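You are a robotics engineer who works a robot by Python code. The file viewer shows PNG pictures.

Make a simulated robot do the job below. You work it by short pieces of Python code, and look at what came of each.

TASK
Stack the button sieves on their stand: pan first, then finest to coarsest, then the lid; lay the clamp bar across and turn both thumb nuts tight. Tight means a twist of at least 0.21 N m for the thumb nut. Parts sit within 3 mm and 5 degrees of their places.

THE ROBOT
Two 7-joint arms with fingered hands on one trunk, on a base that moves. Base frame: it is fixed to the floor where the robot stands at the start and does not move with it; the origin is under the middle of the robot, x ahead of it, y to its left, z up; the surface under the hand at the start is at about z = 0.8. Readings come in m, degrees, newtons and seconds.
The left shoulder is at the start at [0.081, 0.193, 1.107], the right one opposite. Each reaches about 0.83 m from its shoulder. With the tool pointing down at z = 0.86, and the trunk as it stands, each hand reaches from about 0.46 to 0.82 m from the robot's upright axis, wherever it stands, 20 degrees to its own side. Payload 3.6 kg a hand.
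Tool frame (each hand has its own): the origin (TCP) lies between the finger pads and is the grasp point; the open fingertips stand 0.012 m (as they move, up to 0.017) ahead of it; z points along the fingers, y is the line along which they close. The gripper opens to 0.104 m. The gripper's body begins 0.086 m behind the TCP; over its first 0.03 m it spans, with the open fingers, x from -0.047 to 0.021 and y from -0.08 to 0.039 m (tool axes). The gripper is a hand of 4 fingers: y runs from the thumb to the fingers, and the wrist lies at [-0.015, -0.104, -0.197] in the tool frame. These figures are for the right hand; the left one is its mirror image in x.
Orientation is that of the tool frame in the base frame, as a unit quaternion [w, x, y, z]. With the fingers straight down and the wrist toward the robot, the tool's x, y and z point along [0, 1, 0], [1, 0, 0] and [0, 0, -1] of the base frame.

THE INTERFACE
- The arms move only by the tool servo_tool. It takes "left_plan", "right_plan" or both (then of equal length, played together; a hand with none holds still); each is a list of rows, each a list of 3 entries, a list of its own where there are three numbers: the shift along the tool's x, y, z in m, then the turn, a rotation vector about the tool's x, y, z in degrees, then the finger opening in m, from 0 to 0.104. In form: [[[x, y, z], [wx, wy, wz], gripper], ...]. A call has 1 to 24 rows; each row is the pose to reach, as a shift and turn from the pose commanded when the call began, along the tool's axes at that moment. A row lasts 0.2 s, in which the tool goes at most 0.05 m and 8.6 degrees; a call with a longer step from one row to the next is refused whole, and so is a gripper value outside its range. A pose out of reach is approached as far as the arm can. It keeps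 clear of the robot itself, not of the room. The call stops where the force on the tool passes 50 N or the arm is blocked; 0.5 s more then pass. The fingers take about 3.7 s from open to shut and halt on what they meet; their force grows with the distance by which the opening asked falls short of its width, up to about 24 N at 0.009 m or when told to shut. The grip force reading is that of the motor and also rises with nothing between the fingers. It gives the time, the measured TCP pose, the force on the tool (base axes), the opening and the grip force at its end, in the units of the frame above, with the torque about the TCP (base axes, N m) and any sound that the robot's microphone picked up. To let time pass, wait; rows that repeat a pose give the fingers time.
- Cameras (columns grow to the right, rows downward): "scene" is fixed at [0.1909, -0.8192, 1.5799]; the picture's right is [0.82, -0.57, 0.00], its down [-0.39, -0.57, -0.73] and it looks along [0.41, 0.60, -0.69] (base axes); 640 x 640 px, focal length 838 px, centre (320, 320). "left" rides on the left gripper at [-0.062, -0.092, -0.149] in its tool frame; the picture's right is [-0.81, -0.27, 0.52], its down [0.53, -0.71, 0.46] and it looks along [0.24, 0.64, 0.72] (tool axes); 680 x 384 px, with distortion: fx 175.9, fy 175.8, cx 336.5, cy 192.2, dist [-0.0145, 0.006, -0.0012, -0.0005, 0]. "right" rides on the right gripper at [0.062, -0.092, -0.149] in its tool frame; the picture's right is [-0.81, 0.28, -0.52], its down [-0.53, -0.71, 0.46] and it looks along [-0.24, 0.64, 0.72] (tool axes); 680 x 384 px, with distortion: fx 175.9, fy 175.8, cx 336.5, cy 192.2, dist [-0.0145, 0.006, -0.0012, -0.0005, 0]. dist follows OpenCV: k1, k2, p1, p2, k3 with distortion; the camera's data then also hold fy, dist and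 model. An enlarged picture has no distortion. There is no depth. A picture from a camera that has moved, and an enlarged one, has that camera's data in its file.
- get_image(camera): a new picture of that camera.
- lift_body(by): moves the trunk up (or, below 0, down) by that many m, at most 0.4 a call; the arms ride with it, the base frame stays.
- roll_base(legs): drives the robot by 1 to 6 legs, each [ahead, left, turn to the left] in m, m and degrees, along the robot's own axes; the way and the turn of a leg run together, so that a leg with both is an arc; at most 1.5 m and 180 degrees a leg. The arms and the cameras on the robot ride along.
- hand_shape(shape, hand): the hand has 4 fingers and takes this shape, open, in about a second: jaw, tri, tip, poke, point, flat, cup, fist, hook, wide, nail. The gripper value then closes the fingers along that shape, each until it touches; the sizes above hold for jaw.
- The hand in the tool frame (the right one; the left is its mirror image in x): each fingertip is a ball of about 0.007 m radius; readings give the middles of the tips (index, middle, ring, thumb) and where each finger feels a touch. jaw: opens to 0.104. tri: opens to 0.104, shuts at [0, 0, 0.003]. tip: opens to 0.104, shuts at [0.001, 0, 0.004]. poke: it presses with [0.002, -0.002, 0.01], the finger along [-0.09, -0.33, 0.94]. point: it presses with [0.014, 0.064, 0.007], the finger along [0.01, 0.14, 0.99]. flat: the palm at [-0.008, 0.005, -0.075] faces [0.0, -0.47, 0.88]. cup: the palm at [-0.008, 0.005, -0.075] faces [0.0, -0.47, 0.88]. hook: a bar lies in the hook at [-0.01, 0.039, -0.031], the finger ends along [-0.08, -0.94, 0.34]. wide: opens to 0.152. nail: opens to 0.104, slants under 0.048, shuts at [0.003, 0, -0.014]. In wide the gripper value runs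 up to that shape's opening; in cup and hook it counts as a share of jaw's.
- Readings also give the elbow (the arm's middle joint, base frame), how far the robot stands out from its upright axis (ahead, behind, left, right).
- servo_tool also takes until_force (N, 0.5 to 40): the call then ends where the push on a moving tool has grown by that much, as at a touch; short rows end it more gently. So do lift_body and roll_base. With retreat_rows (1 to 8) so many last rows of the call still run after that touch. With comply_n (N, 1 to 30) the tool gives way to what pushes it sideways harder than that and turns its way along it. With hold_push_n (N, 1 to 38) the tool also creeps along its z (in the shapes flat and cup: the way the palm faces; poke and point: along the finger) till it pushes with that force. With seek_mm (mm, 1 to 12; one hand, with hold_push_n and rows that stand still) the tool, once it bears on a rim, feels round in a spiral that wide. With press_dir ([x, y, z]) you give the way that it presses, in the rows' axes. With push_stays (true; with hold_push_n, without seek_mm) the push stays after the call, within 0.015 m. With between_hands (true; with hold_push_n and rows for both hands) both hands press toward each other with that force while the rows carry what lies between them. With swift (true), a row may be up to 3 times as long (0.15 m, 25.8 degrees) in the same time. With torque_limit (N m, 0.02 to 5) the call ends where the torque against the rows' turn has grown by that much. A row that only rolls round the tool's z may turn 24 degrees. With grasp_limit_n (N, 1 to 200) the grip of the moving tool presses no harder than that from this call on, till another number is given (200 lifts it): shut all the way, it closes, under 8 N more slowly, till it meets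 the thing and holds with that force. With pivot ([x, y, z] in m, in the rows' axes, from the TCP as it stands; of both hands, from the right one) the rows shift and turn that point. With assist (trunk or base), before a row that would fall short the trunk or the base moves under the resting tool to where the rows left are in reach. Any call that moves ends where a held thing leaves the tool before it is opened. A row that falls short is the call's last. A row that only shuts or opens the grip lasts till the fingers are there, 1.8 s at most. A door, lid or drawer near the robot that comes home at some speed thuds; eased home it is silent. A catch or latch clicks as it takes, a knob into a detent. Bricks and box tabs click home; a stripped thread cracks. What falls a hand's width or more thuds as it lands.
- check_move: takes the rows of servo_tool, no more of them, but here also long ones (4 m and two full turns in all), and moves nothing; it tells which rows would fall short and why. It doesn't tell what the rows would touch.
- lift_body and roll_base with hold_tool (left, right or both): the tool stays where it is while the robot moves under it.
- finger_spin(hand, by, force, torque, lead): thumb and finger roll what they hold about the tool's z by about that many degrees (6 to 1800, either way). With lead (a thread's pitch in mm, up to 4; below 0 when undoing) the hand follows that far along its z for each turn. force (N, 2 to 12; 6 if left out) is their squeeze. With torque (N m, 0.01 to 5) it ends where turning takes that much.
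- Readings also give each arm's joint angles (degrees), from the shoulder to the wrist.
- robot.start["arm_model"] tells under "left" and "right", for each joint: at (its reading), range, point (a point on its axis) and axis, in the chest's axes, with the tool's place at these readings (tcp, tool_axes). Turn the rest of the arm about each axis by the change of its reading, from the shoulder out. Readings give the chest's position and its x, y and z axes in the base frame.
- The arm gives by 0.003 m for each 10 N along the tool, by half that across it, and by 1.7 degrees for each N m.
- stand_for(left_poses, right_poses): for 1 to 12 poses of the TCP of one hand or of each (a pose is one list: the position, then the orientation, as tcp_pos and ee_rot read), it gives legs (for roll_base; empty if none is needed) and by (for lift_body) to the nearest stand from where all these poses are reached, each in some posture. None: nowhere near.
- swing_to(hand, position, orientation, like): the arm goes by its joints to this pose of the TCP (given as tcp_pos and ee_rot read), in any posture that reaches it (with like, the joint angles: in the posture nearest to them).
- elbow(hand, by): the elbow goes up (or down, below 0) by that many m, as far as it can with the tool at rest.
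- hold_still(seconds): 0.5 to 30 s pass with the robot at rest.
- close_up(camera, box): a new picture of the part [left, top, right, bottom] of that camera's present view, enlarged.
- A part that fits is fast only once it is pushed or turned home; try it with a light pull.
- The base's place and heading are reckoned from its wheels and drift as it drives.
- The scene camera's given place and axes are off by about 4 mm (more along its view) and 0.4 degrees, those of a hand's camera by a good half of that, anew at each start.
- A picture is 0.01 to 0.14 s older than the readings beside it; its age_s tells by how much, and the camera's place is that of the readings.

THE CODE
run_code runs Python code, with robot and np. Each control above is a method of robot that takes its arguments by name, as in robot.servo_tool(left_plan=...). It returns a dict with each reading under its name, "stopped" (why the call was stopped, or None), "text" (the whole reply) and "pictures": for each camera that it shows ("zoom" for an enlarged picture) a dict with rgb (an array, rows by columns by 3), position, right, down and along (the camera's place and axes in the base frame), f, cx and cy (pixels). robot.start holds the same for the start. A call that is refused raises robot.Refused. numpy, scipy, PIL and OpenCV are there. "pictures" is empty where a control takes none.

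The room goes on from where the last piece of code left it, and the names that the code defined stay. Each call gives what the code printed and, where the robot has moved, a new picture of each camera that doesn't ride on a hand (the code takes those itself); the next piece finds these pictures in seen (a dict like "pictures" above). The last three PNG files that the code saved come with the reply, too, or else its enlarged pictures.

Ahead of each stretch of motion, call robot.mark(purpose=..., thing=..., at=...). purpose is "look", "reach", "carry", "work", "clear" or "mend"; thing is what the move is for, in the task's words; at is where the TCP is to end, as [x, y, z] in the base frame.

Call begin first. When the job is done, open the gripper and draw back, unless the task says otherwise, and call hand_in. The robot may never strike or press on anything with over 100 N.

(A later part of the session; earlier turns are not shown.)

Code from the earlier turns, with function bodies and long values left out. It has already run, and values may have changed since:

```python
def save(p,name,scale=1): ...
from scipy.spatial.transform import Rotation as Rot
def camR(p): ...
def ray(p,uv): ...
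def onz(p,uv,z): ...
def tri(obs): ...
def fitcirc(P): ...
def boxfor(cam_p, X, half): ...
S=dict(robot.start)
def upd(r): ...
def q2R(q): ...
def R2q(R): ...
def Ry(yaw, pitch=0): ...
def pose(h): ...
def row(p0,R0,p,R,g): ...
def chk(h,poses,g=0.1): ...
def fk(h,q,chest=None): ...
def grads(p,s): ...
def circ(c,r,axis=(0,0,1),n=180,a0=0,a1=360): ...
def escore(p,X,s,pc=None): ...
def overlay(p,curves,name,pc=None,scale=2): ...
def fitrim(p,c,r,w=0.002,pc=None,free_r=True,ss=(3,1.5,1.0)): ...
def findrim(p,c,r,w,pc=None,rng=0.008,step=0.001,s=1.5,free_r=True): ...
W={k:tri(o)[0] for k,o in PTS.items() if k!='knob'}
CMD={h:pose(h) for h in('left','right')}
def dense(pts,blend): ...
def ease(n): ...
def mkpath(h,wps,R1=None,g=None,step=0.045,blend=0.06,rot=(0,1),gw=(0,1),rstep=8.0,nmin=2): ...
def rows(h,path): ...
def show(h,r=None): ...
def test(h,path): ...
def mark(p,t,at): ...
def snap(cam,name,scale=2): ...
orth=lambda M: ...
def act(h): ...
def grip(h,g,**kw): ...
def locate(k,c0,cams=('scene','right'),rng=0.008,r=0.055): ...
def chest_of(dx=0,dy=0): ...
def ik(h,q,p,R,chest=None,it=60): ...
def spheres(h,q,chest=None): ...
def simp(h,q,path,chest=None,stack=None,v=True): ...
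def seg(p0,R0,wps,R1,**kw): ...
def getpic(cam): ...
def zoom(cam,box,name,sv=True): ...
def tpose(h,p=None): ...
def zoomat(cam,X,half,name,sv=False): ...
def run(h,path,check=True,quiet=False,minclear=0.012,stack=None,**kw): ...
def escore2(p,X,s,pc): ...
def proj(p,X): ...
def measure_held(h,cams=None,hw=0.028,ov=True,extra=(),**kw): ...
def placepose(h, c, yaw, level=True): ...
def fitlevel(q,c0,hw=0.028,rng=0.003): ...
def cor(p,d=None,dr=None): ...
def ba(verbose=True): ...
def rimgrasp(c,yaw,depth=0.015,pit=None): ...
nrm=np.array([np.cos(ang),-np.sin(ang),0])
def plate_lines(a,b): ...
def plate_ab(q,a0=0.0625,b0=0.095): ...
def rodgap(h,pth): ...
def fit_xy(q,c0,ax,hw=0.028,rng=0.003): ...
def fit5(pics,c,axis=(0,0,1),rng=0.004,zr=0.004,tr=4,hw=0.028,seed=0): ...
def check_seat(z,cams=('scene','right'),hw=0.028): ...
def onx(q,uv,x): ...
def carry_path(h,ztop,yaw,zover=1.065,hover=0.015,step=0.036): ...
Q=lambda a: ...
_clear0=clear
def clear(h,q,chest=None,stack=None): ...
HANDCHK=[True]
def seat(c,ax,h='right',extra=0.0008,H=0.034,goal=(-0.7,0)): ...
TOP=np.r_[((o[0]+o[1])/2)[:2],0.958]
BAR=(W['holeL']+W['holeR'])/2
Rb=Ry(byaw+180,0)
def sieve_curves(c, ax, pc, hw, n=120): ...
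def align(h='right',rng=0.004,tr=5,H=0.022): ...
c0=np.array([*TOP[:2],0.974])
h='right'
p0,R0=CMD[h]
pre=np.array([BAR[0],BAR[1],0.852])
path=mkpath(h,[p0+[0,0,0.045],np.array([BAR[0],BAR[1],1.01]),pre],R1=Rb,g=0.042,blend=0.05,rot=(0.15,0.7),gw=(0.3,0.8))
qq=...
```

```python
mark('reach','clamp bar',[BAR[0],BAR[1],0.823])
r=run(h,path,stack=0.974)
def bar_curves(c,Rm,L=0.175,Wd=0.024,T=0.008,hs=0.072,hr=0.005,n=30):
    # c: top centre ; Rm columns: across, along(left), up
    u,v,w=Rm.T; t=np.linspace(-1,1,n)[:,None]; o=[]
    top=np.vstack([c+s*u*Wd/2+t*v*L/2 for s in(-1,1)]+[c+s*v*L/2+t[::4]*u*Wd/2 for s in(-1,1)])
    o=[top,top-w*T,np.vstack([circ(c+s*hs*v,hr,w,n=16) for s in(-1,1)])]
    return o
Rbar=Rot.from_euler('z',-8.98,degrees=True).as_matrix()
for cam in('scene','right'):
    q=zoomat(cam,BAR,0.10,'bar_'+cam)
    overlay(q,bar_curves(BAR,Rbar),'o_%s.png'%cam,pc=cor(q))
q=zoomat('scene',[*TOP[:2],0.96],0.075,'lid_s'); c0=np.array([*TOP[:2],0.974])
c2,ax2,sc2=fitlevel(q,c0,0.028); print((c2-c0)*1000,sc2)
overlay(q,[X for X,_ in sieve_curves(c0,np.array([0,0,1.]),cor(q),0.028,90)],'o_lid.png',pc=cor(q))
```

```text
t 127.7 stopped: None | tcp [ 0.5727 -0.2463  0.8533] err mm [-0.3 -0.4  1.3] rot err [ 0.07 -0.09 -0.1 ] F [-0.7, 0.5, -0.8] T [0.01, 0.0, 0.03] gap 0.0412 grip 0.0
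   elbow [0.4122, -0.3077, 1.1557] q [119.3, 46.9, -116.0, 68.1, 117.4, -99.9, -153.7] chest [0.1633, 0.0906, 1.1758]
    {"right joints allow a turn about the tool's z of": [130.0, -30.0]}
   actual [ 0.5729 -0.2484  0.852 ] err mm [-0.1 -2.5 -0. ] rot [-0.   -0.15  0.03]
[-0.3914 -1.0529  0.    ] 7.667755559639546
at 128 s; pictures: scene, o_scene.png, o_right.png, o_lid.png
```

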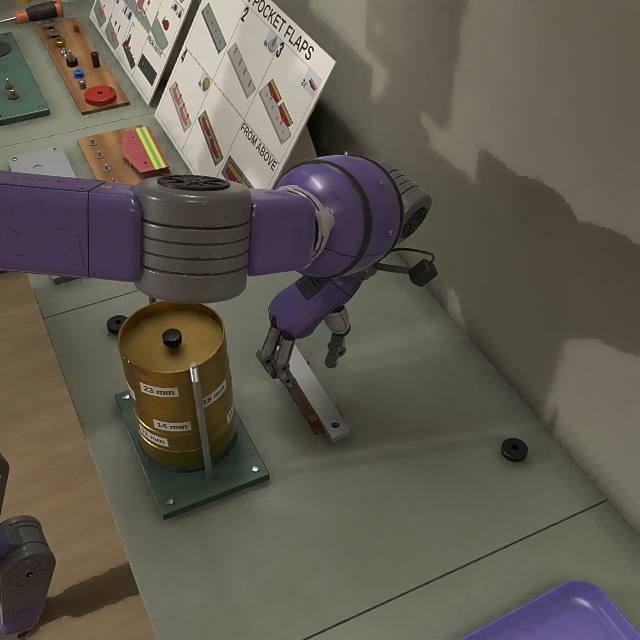

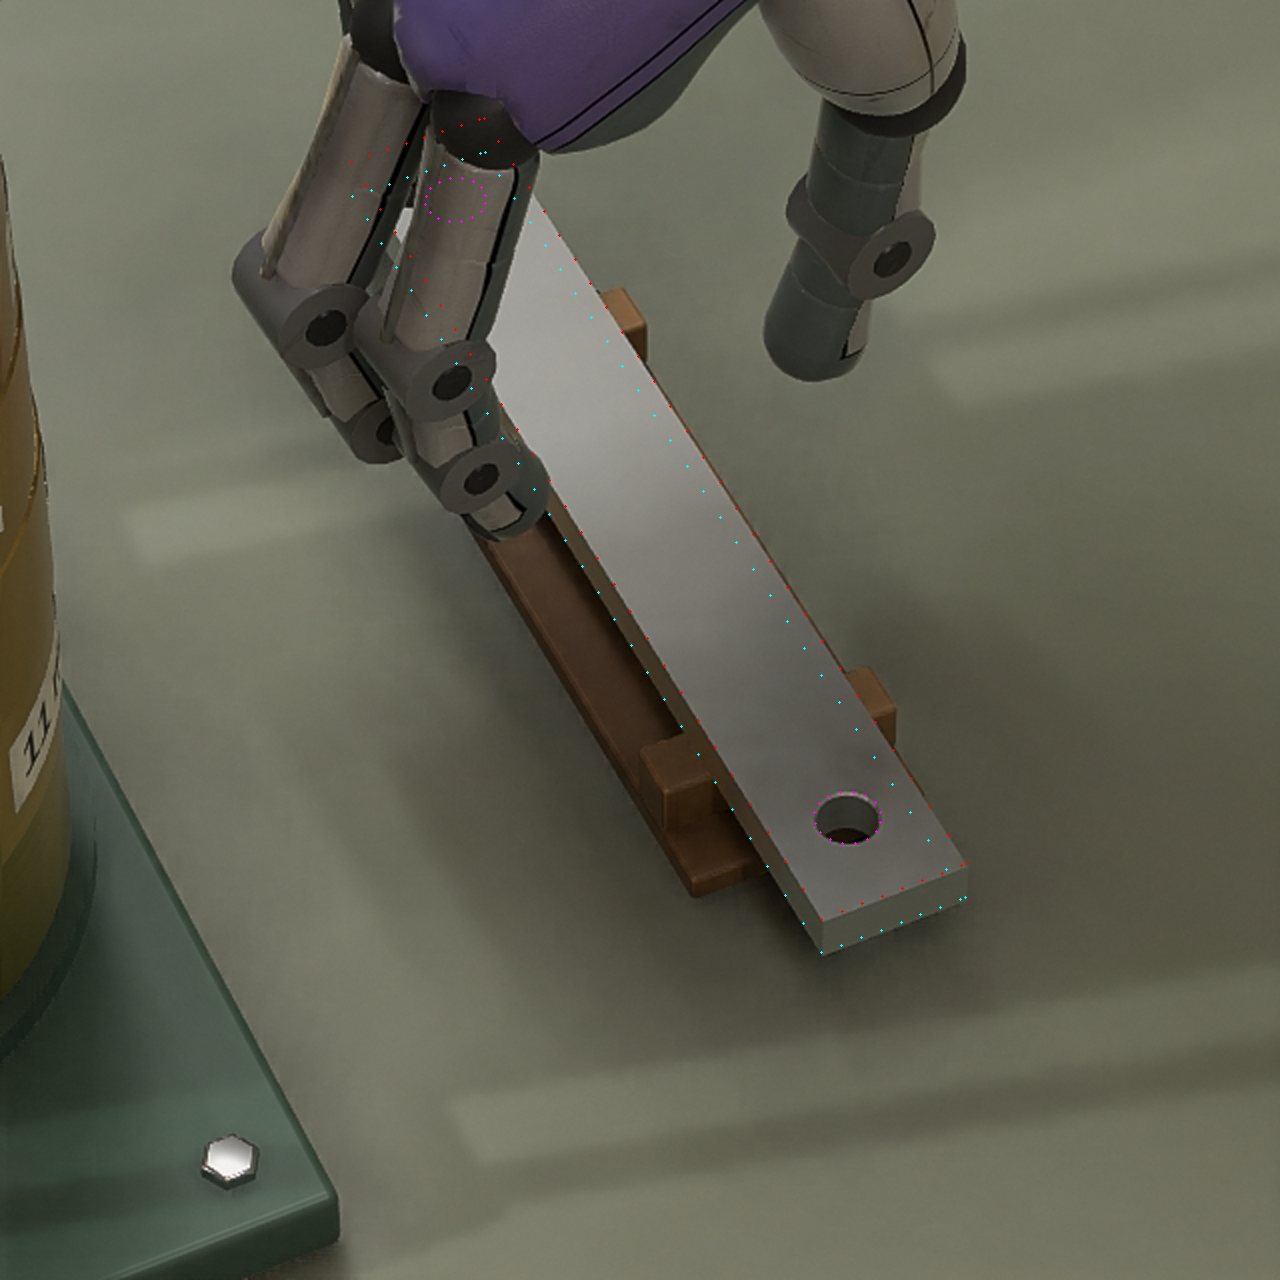

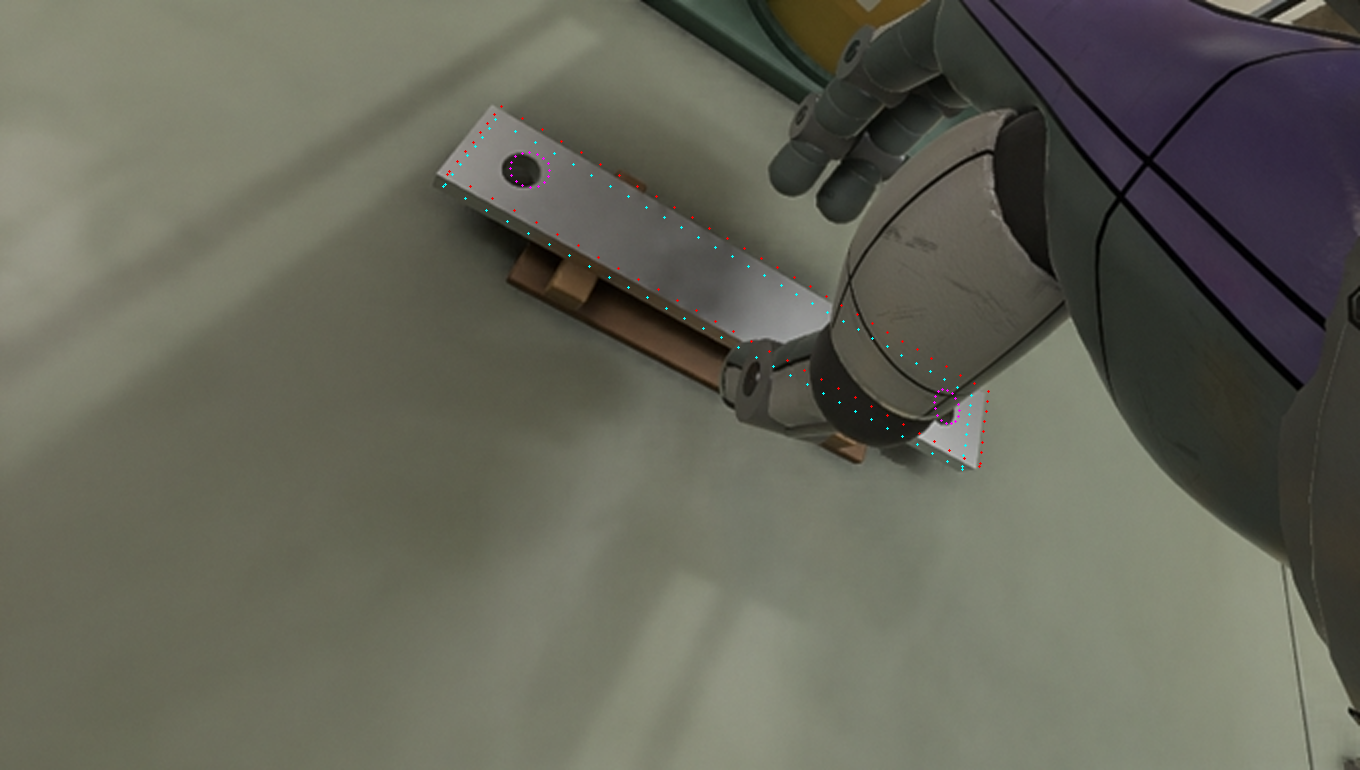

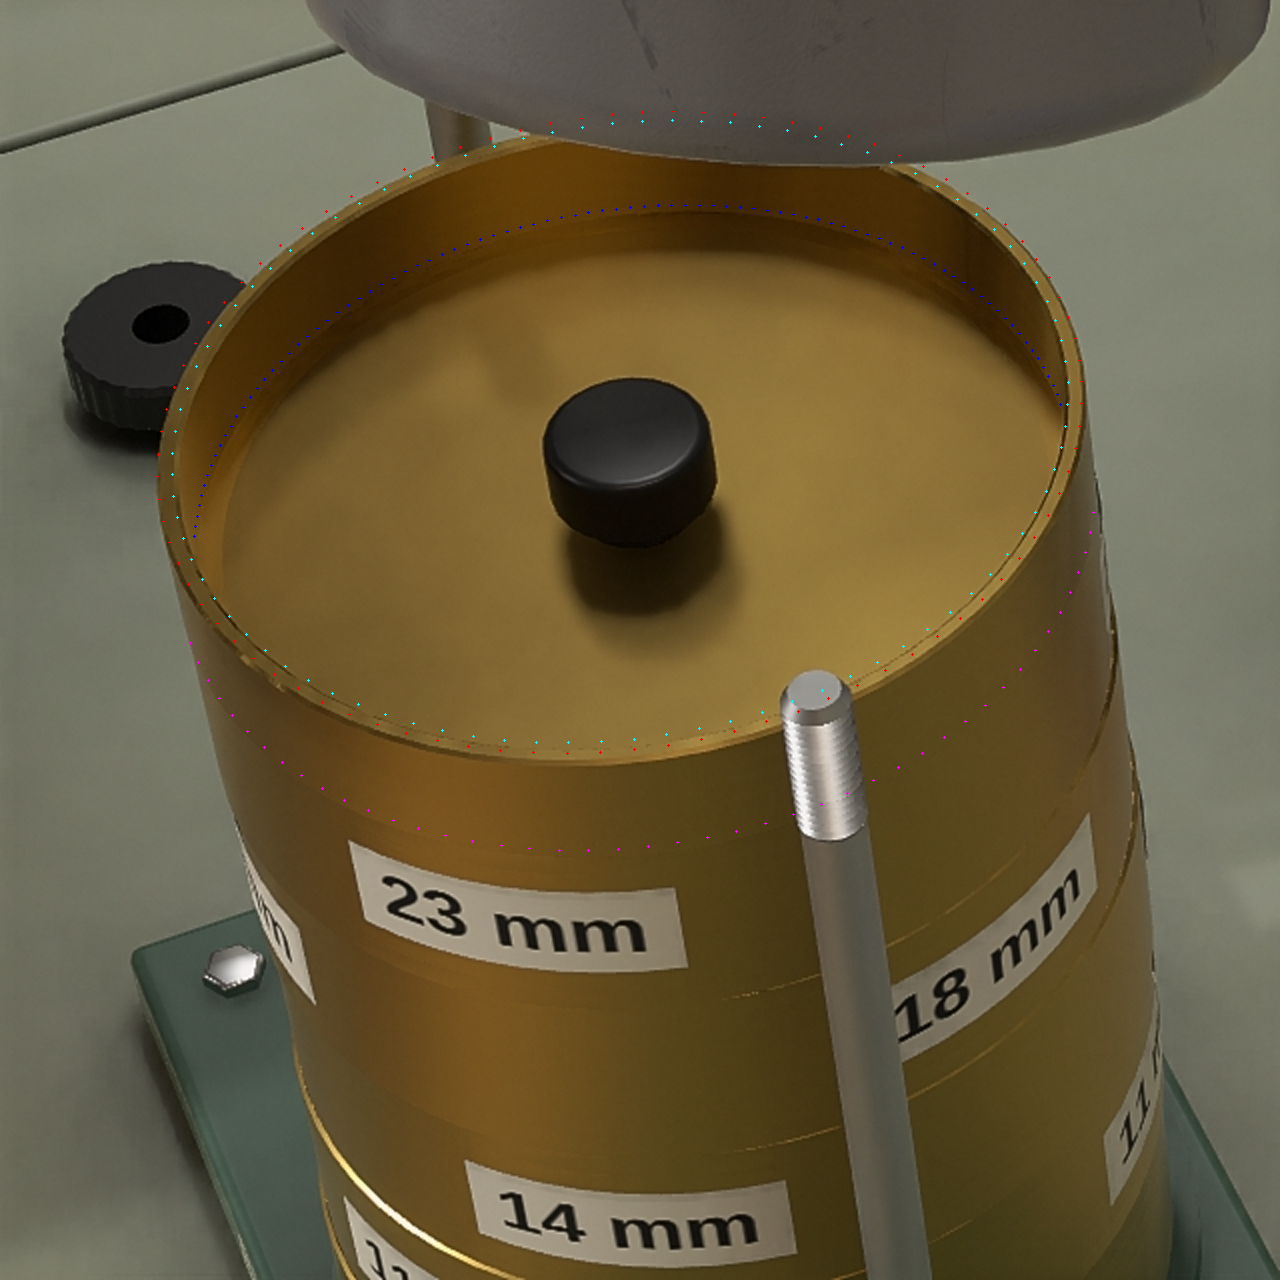

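```python
ps=[tpose(h) for _ in range(3)]; print([p.round(4) for p,_ in ps])
p,R=ps[0]
tips=np.array(S['right_fingertips']); T=p+tips@R.T; print(T)
q=zoomat('scene',p,0.05,'tips'); pc=cor(q)
overlay(q,[np.vstack([circ(t,0.007,(t-pc['position'])/np.linalg.norm(t-pc['position']),n=24) for t in T[[0,1,3]]])],'o_scene.png',pc=pc)
```

```text
[array([ 0.5729, -0.2484,  0.852 ]), array([ 0.5729, -0.2484,  0.852 ]), array([ 0.5729, -0.2484,  0.852 ])]
[[ 0.5451 -0.2521  0.848 ]
 [ 0.5462 -0.2358  0.8472]
 [ 0.5835 -0.2247  0.9076]
 [ 0.6003 -0.2537  0.8492]]
at 128 s; pictures: o_scene.png
```

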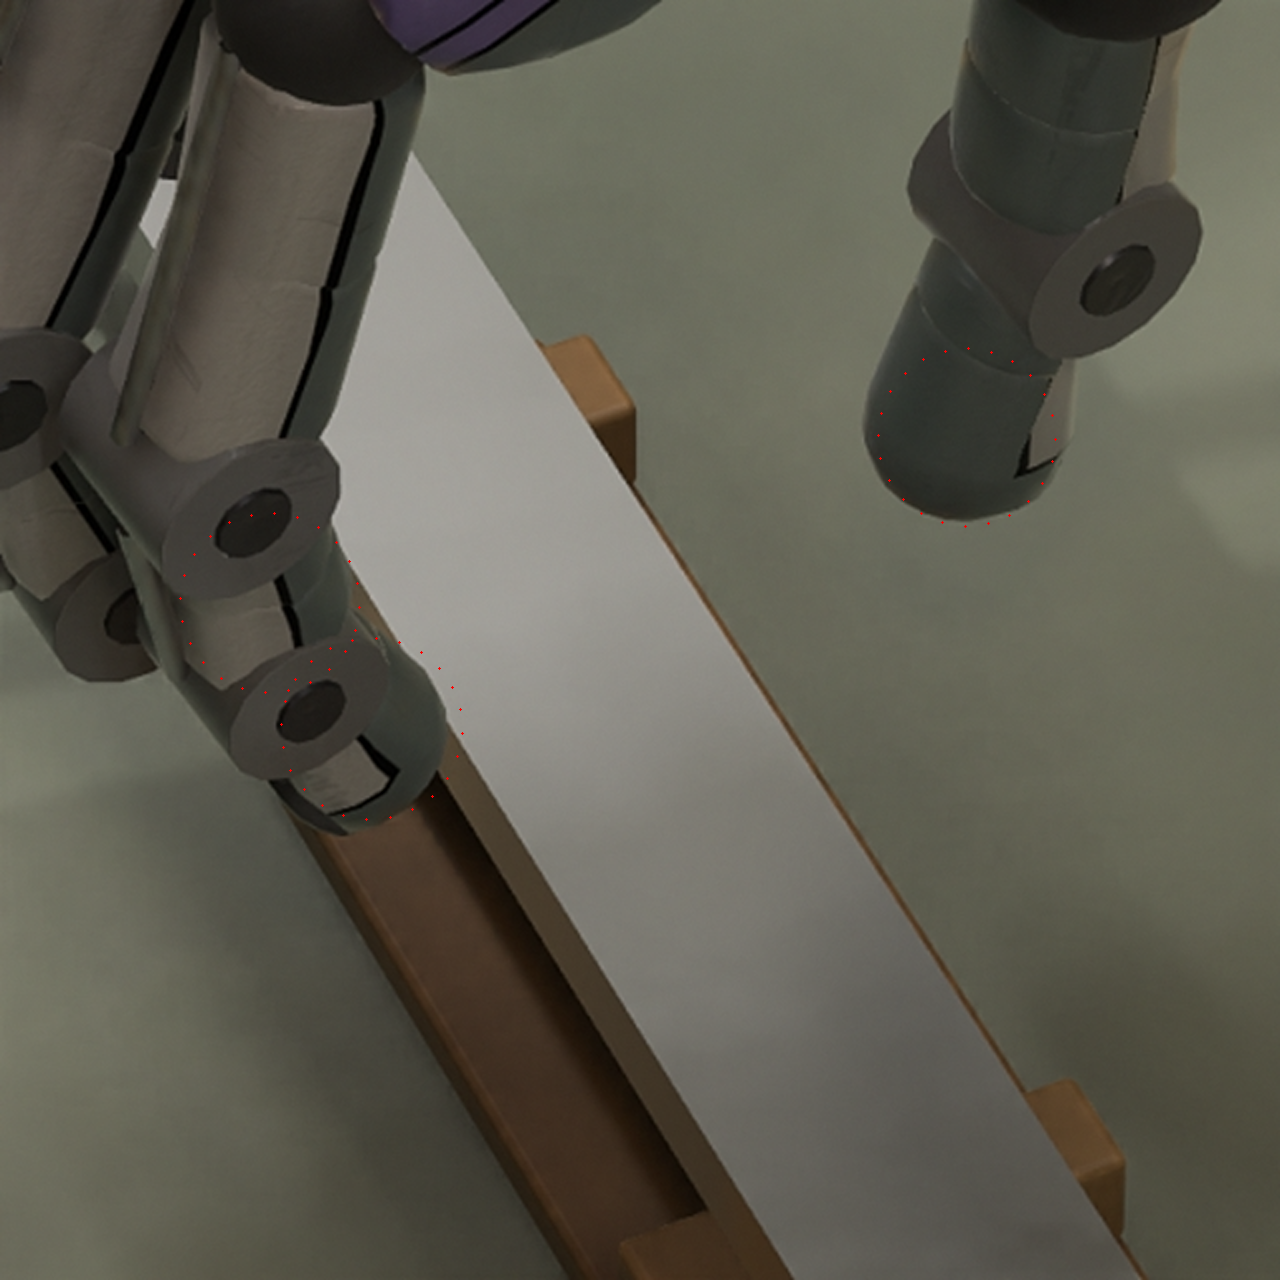

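```python
path=mkpath(h,[np.array([BAR[0]+0.0003,BAR[1]+0.0005,0.8222])],g=0.034,gw=(0.4,1),nmin=3)
r=run(h,path,stack=0.974)
r=grip(h,0.0,grasp_limit_n=14)
print(S['right_fingertips'])
for cam in('scene','right'):
    q=zoomat(cam,BAR,0.10,'bar_'+cam)
    overlay(q,bar_curves(BAR,Rbar),'o_%s.png'%cam,pc=cor(q))
```

```text
t 128.8 stopped: None | tcp [ 0.5714 -0.2464  0.8221] err mm [-1.9 -1.  -0.1] rot err [ 0.07 -0.09 -0.1 ] F [-0.5, -0.1, -0.8] T [0.0, -0.01, 0.0] gap 0.0355 grip 0.0
   elbow [0.4199, -0.3003, 1.143] q [115.2, 45.3, -115.4, 65.2, 116.5, -97.5, -155.2] chest [0.1632, 0.0906, 1.1758]
    {"right joints allow a turn about the tool's z of": [130.0, -30.0]}
   actual [ 0.5748 -0.2477  0.8217] err mm [ 1.5 -2.3 -0.5] rot [ 0.03 -0.14 -0.05]
t 130.3 stopped: None | tcp [ 0.5714 -0.2463  0.8222] err mm [-1.9 -0.9  0. ] rot err [ 0.07 -0.09 -0.1 ] F [0.9, 0.3, -0.2] T [0.02, 0.03, 0.02] gap 0.0207 grip 14.0
   elbow [0.4199, -0.3003, 1.143] q [115.2, 45.3, -115.4, 65.3, 116.4, -97.4, -155.1] chest [0.1633, 0.0906, 1.1757]
    {'left_mean force': [-0.04, 0.1, 0.13], 'right_mean force': [-0.03, 0.19, -0.06], 'right_touch': [[0.0089, 0.0109, 0.0044], [-0.009, 0.0107, 0.0027], None, [0.0, -0.0129, 0.0031]], "right joints allow a turn about the tool's z of": [130.0, -30.0]}
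   actual [ 0.5747 -0.2476  0.8219] err mm [ 1.4 -2.2 -0.3] rot [ 0.02 -0.17 -0.04]
[[0.0093, 0.0162, 0.0031], [-0.0089, 0.016, 0.0038], [-0.025, -0.0074, -0.0605], [0.0001, -0.0181, 0.0028]]
at 130 s; pictures: scene, o_scene.png, o_right.png
```

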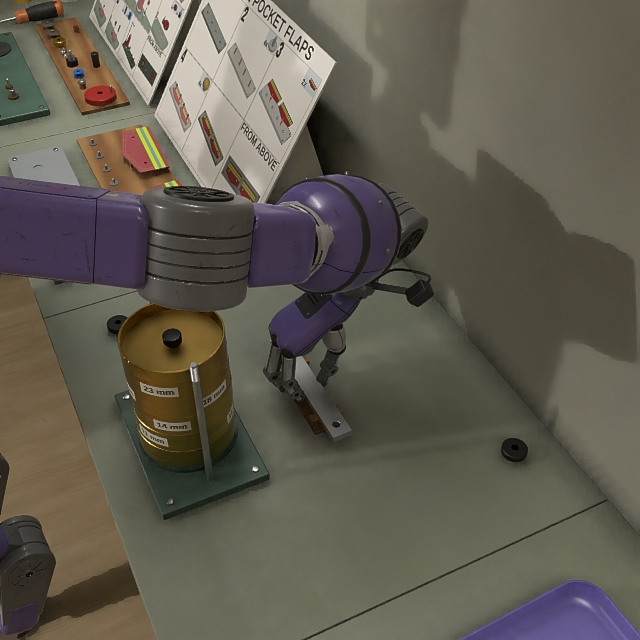

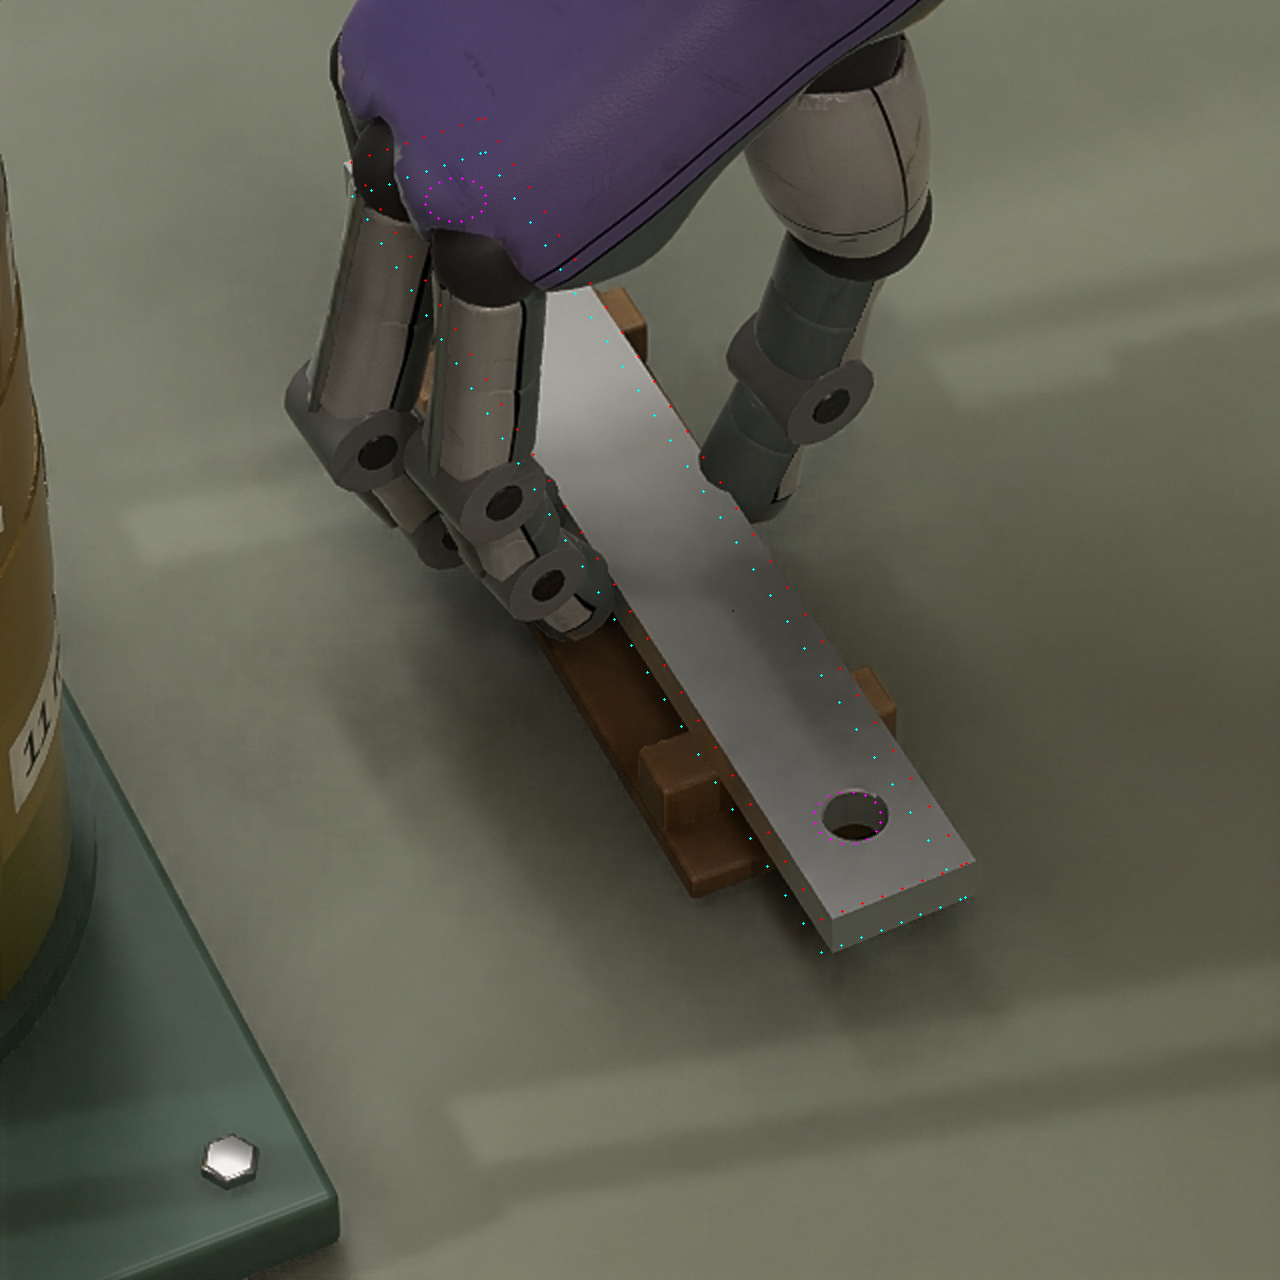

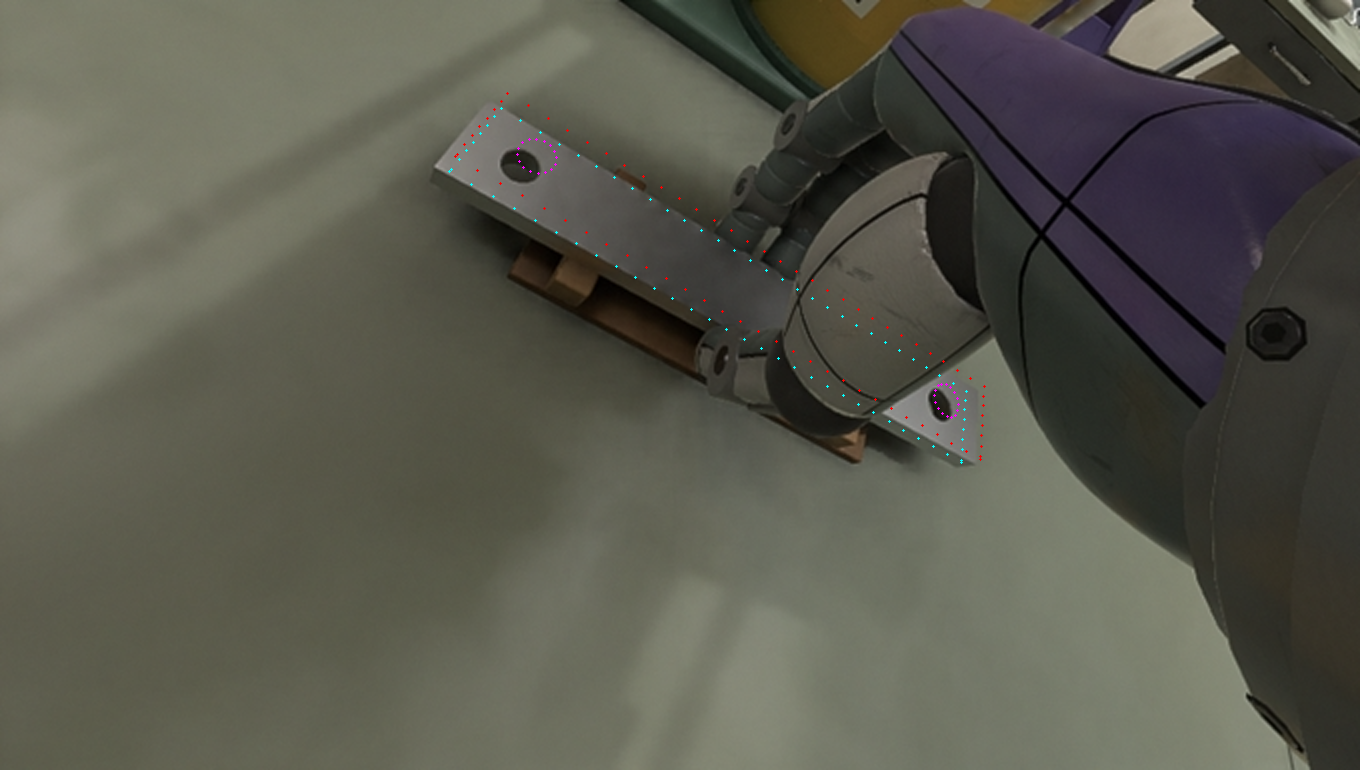

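```python
qb0=q; pb0,Rb0=tpose(h,None); pc=cor(qb0)
for nm,uv in (('holeR',(520.5,165.5)),('holeL',(940,405)),('c1',(490,101)),('c2',(434.5,165.5)),('c3',(975,463))):
    X=onz(pc,np.array(uv)/2,0.8235); print(nm,X,Rb0.T@(X-pb0))
mark('carry','clamp bar',[0.420,-0.222,0.981])
p0,R0=CMD[h]
stop=np.array([0.420,-0.2219,1.016])+0.035*np.r_[nrm[:2],0]
path=[(p0+[0,0,0.004],R0,0.0),(p0+[0,0,0.014],R0,0.0)]
CMD[h]=(p0+[0,0,0.014],R0)
pp=mkpath(h,[np.array([p0[0],p0[1],0.90]),np.array([0.545,-0.2415,1.016]),stop],blend=0.05,step=0.036)
CMD[h]=(p0,R0); path+=pp[1:]
for p_,R_,g_ in path: print(p_.round(3))
simp(h,np.array(S['right_joint angles']),path,stack=0.974); test(h,path)
```

```text
holeR [ 0.5663 -0.3198  0.8235] [ 0.0726 -0.003  -0.0017]
holeL [ 0.5865 -0.1777  0.8235] [-0.0708 -0.0007 -0.0016]
c1 [ 0.5521 -0.3334  0.8235] [ 0.0882  0.0089 -0.0017]
c2 [ 0.5754 -0.3372  0.8235] [ 0.0884 -0.0147 -0.0016]
c3 [ 0.6    -0.1639  0.8235] [-0.0866 -0.0119 -0.0015]
[ 0.573 -0.245  0.826]
[ 0.573 -0.245  0.836]
[ 0.573 -0.245  0.87 ]
[ 0.57  -0.245  0.904]
[ 0.564 -0.244  0.937]
[ 0.556 -0.243  0.97 ]
[ 0.541 -0.241  0.999]
[ 0.512 -0.236  1.014]
[ 0.481 -0.231  1.016]
[ 0.462 -0.228  1.016]
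[ 0.455 -0.227  1.016]
   end [ 0.455 -0.227  1.016] q [ 143.   69. -112.  108.  127. -113. -128.] elbow [ 0.314 -0.382  1.214] min clear 0.046 max err 0.0001
11 rows: every row is in reach
right fingertips at the last pose, as now bent (base frame): [[0.437, -0.235, 1.013], [0.439, -0.217, 1.014], [0.464, -0.205, 1.077], [0.471, -0.231, 1.014]]
at 130 s; pictures: scene
```

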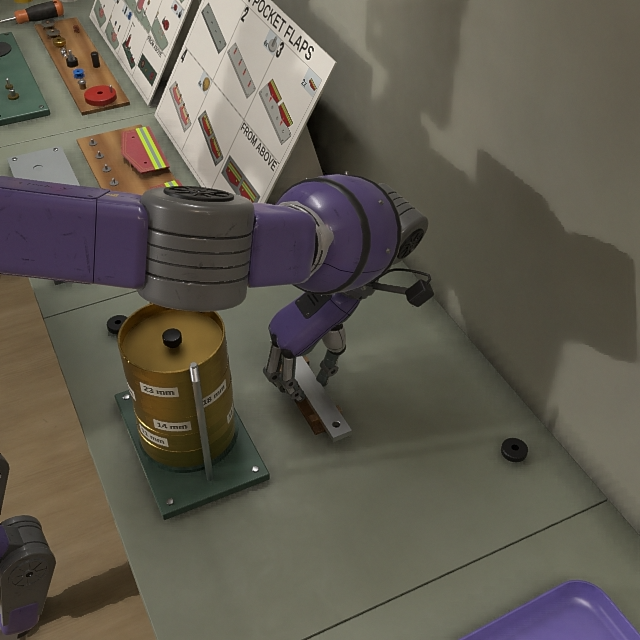

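```python
r=run(h,path,stack=0.974)
print(S['right_fingertips'])
hR=np.array([0.0726,-0.003,-0.0017]); hL=np.array([-0.0708,-0.0007,-0.0016])
def barpose_from_tool(p,R):
    return p+R@BT[0],R@BT[1]
v=(hL-hR)/np.linalg.norm(hL-hR); w=np.array([0,0,-1.]); u=np.cross(v,w); u/=np.linalg.norm(u); w=np.cross(u,v)
BT=[(hR+hL)/2,np.c_[u,v,w]]
p,R=tpose(h); cb,Rm=barpose_from_tool(p,R)
rodc=np.vstack([circ(W[k],0.0029,n=20) for k in('rodL_top','rodR_top')])
PB={}
for cam in('scene','right'):
    q=zoomat(cam,cb-[0.01,0,0],0.10,'bar_'+cam); PB[cam]=q
    overlay(q,bar_curves(cb,Rm)+[rodc],'o_%s.png'%cam,pc=cor(q))
```

```text
t 132.9 stopped: None | tcp [ 0.4514 -0.228   1.0176] err mm [-3.2 -0.6  1.6] rot err [-0.11 -0.4  -0.1 ] F [-0.1, 0.4, -1.3] T [0.01, -0.04, 0.0] gap 0.0191 grip 13.8
   elbow [0.3122, -0.3831, 1.2121] q [143.6, 69.2, -111.8, 108.5, 127.4, -113.4, -127.2] chest [0.1632, 0.0905, 1.176]
    {'right_touch': [[0.0086, 0.0108, 0.0037], [-0.0095, 0.0109, 0.0035], None, [0.0003, -0.0136, 0.0032]], "right joints allow a turn about the tool's z of": [150.0, -60.0]}
   actual [ 0.4542 -0.2288  1.0168] err mm [-0.4 -1.4  0.8] rot [-0.12 -0.37  0.13]
[[0.0092, 0.0149, 0.0039], [-0.0094, 0.0151, 0.0038], [-0.0244, -0.0052, -0.0652], [0.0001, -0.0181, 0.0028]]
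at 133 s; pictures: scene, o_scene.png, o_right.png
```

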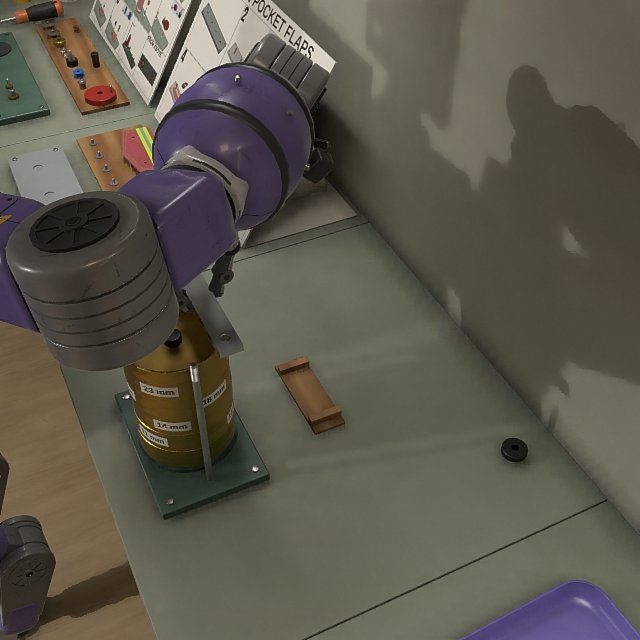

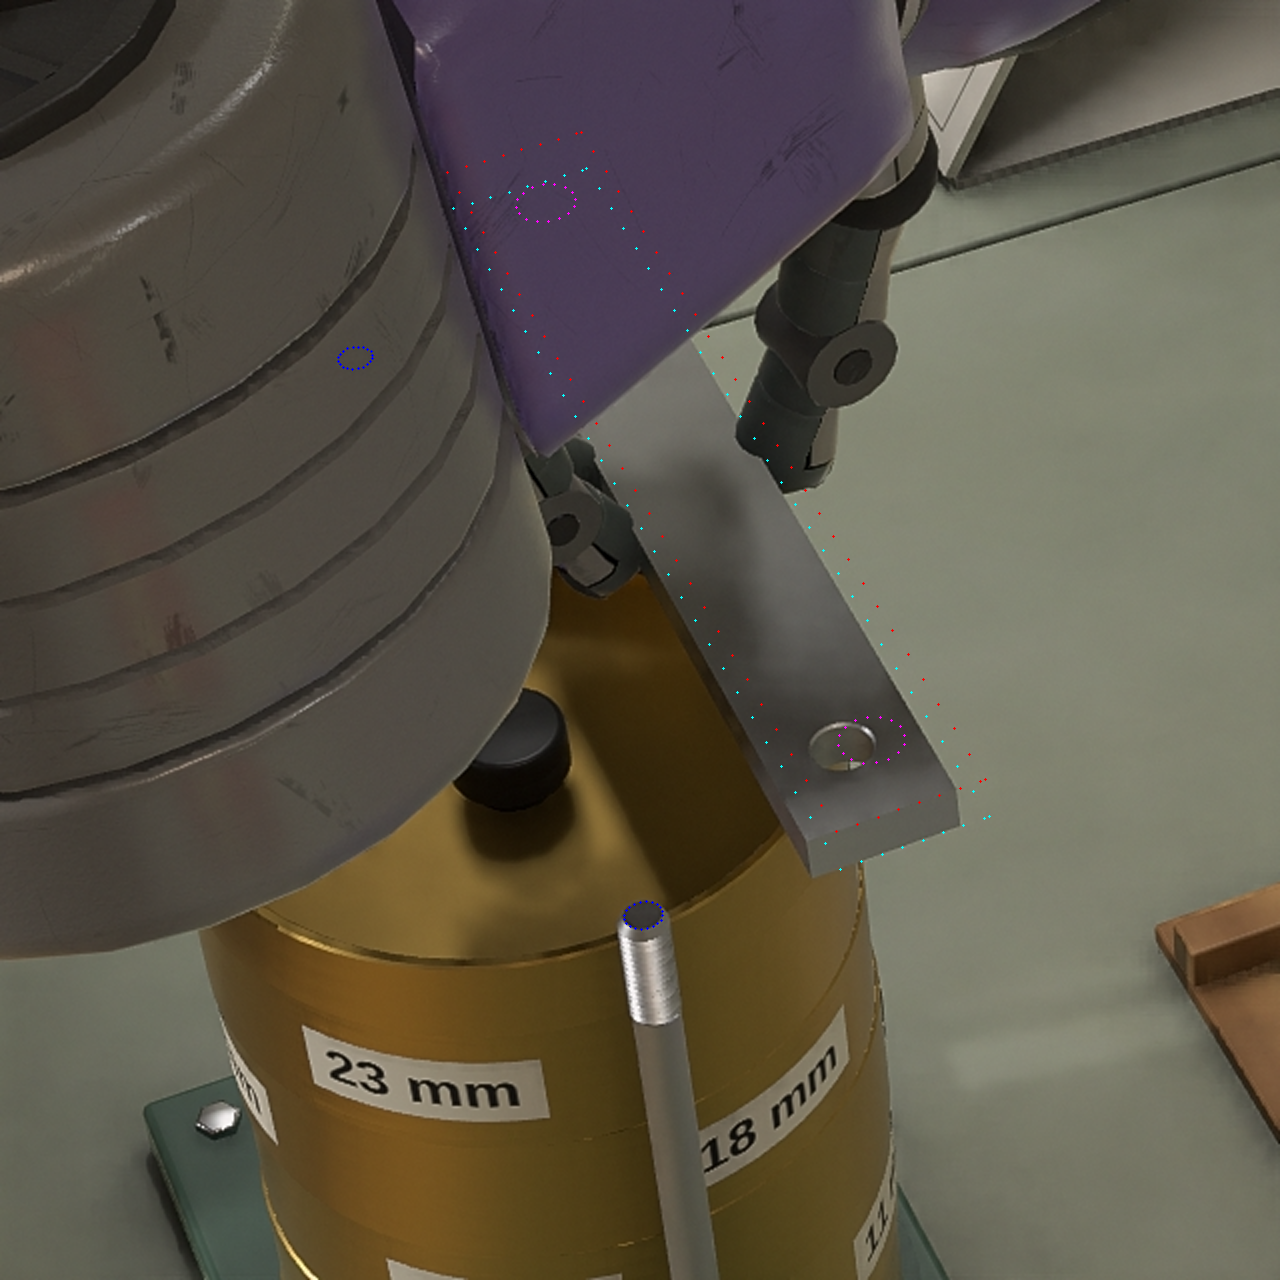

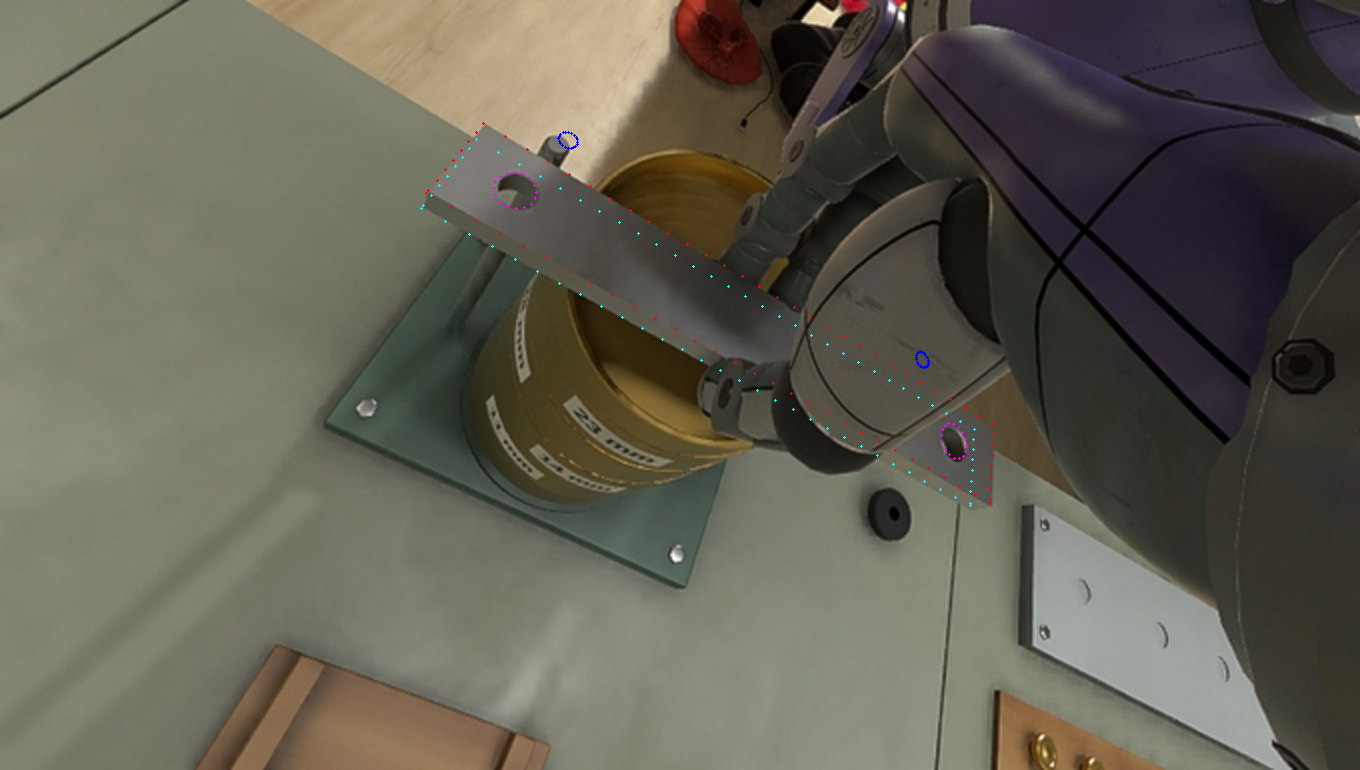

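```python
from collections import Counter
from PIL import Image, ImageDraw
def rawuv(raw,X):
    uv=proj(cor(raw),np.array(X))
    if 'dist' in raw:
        xy=(uv-[raw['cx'],raw['cy']])/raw['f']; r2=np.minimum((xy**2).sum(1)[:,None],5); uv=xy*(1+raw['dist'][0]*r2+raw['dist'][1]*r2**2)*raw['f']+[raw['cx'],raw['cy']]
    return uv[0]
def tiles(items,name,half=28,crop=150,sc=2):
    ims=[]; out={}
    for cam,key,X in items:
        raw=getpic(cam); u,v=rawuv(raw,X); H,Wd=raw['rgb'].shape[:2]; hx=half*Wd/H; hy=half
        if cam=='scene': hx=hy=53
        u=np.clip(u,hx,Wd-hx); v=np.clip(v,hy,H-hy)
        q=zoom(cam,[u-hx,v-hy,u+hx,v+hy],'%s_%s_%s'%(name,cam,key),False)
        c=proj(cor(q),np.array(X))[0]; o=np.round(c-crop/2).astype(int)
        im=Image.fromarray(q['rgb']).crop((o[0],o[1],o[0]+crop,o[1]+crop)).resize((crop*sc,crop*sc),Image.BICUBIC)
        a=np.array(im).astype(float); a=255*(np.clip(a/np.percentile(a,99.7),0,1))**0.75; im=Image.fromarray(a.astype(np.uint8))
        d=ImageDraw.Draw(im); cc=(c-o)*sc; d.point([tuple(cc),(cc[0]+1,cc[1]),(cc[0],cc[1]+1),(cc[0]-1,cc[1]),(cc[0],cc[1]-1)],fill=(255,0,0)); d.text((2,2),cam+' '+key,fill=(255,255,0))
        out[(cam,key)]=(q,o,len(ims)); ims.append(im)
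    n=len(ims); nc=min(n,4); nr=(n+nc-1)//nc; M=Image.new('RGB',(nc*crop*sc,nr*crop*sc))
    for i,im in enumerate(ims): M.paste(im,((i%nc)*crop*sc,(i//nc)*crop*sc))
    M.save(name+'.png')
    def back(cam,key,uv):
        q,o,i=out[(cam,key)]; return q,o+(np.array(uv,float)-[(i%nc)*crop*sc,(i//nc)*crop*sc])/sc
    return back,out
p,R=tpose(h)
bk,TL=tiles([('right','bolt_fr',W['bolt_fr']),('right','bolt_fl',W['bolt_fl']),('right','rodR_top',W['rodR_top']),('right','nutL',W['nutL']),('right','hR',p+R@hR),('right','hL',p+R@hL),('scene','hR',p+R@hR),('scene','rodR_top',W['rodR_top'])],'tl1')
snap('left','left_now')
```

```text
at 133 s; pictures: tl1.png, left_now.png
```

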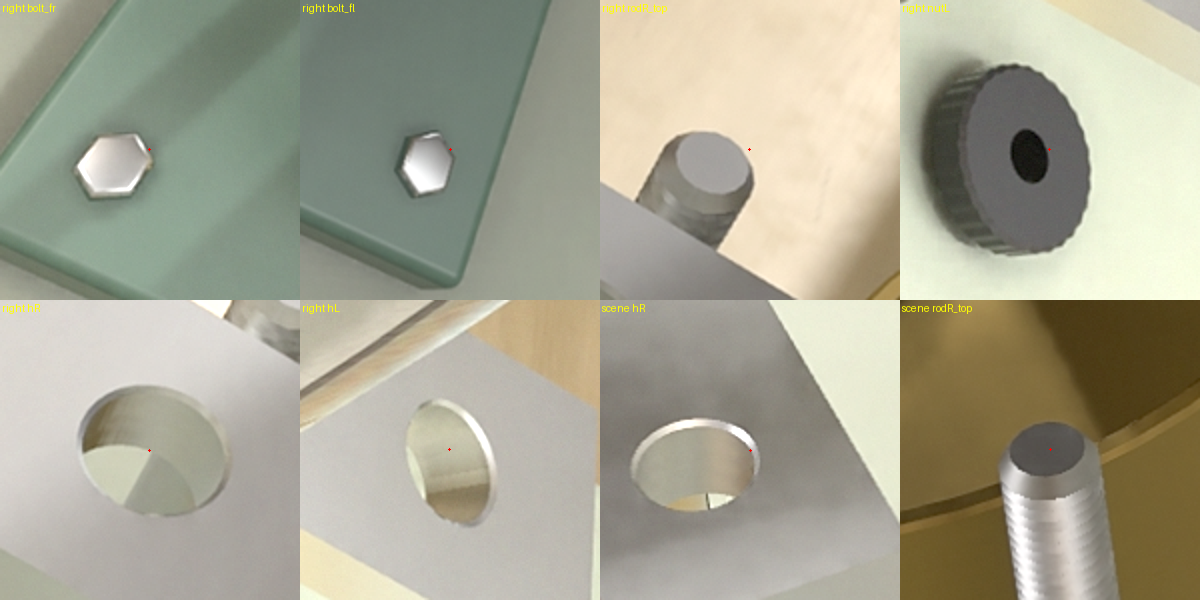

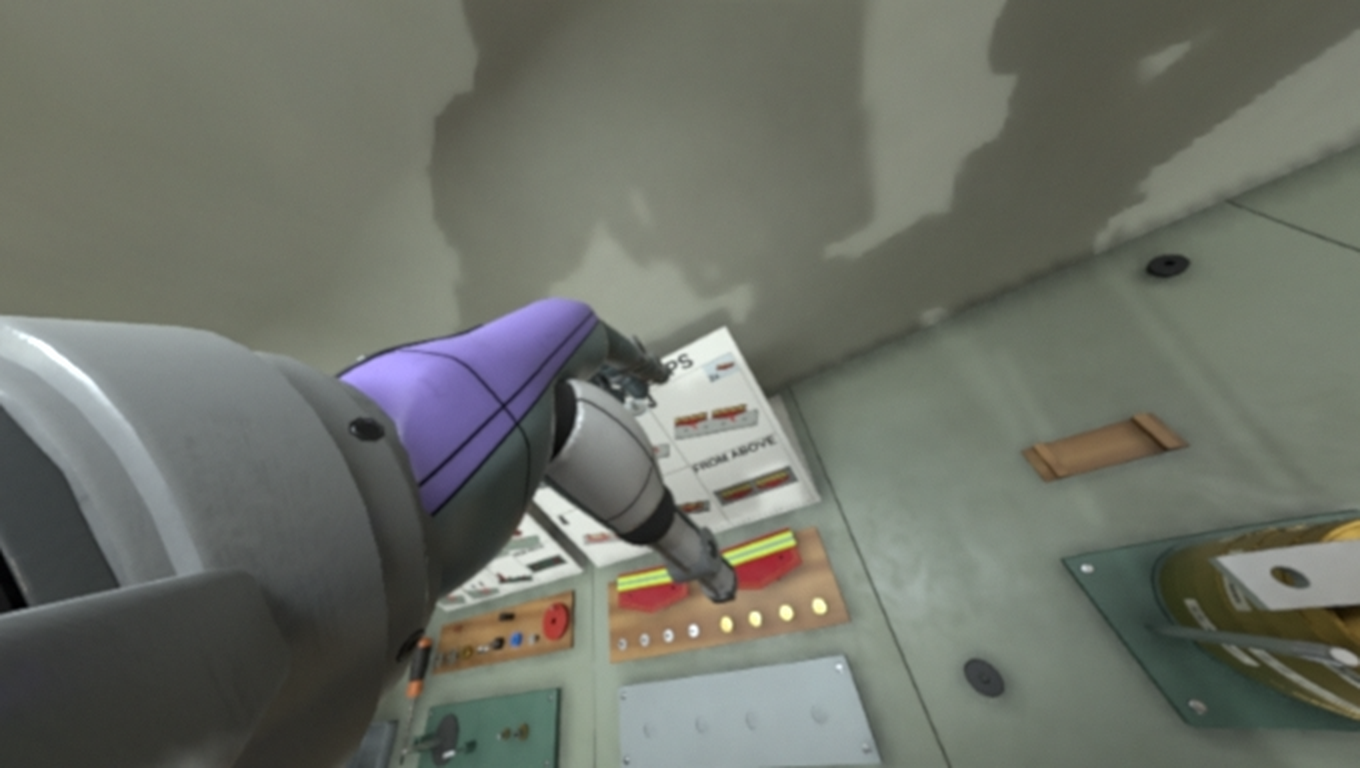

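```python
bk2,TL2=tiles([('left','bolt_fl',W['bolt_fl']),('left','bolt_nl',W['bolt_nl']),('left','nutL',W['nutL']),('left','nutR',W['nutR']),('left','rodL_top',W['rodL_top']),('left','hL',p+R@hL),('scene','bolt_fr',W['bolt_fr']),('scene','nutR',W['nutR'])],'tl2')
```

```text
at 133 s; pictures: tl2.png
```

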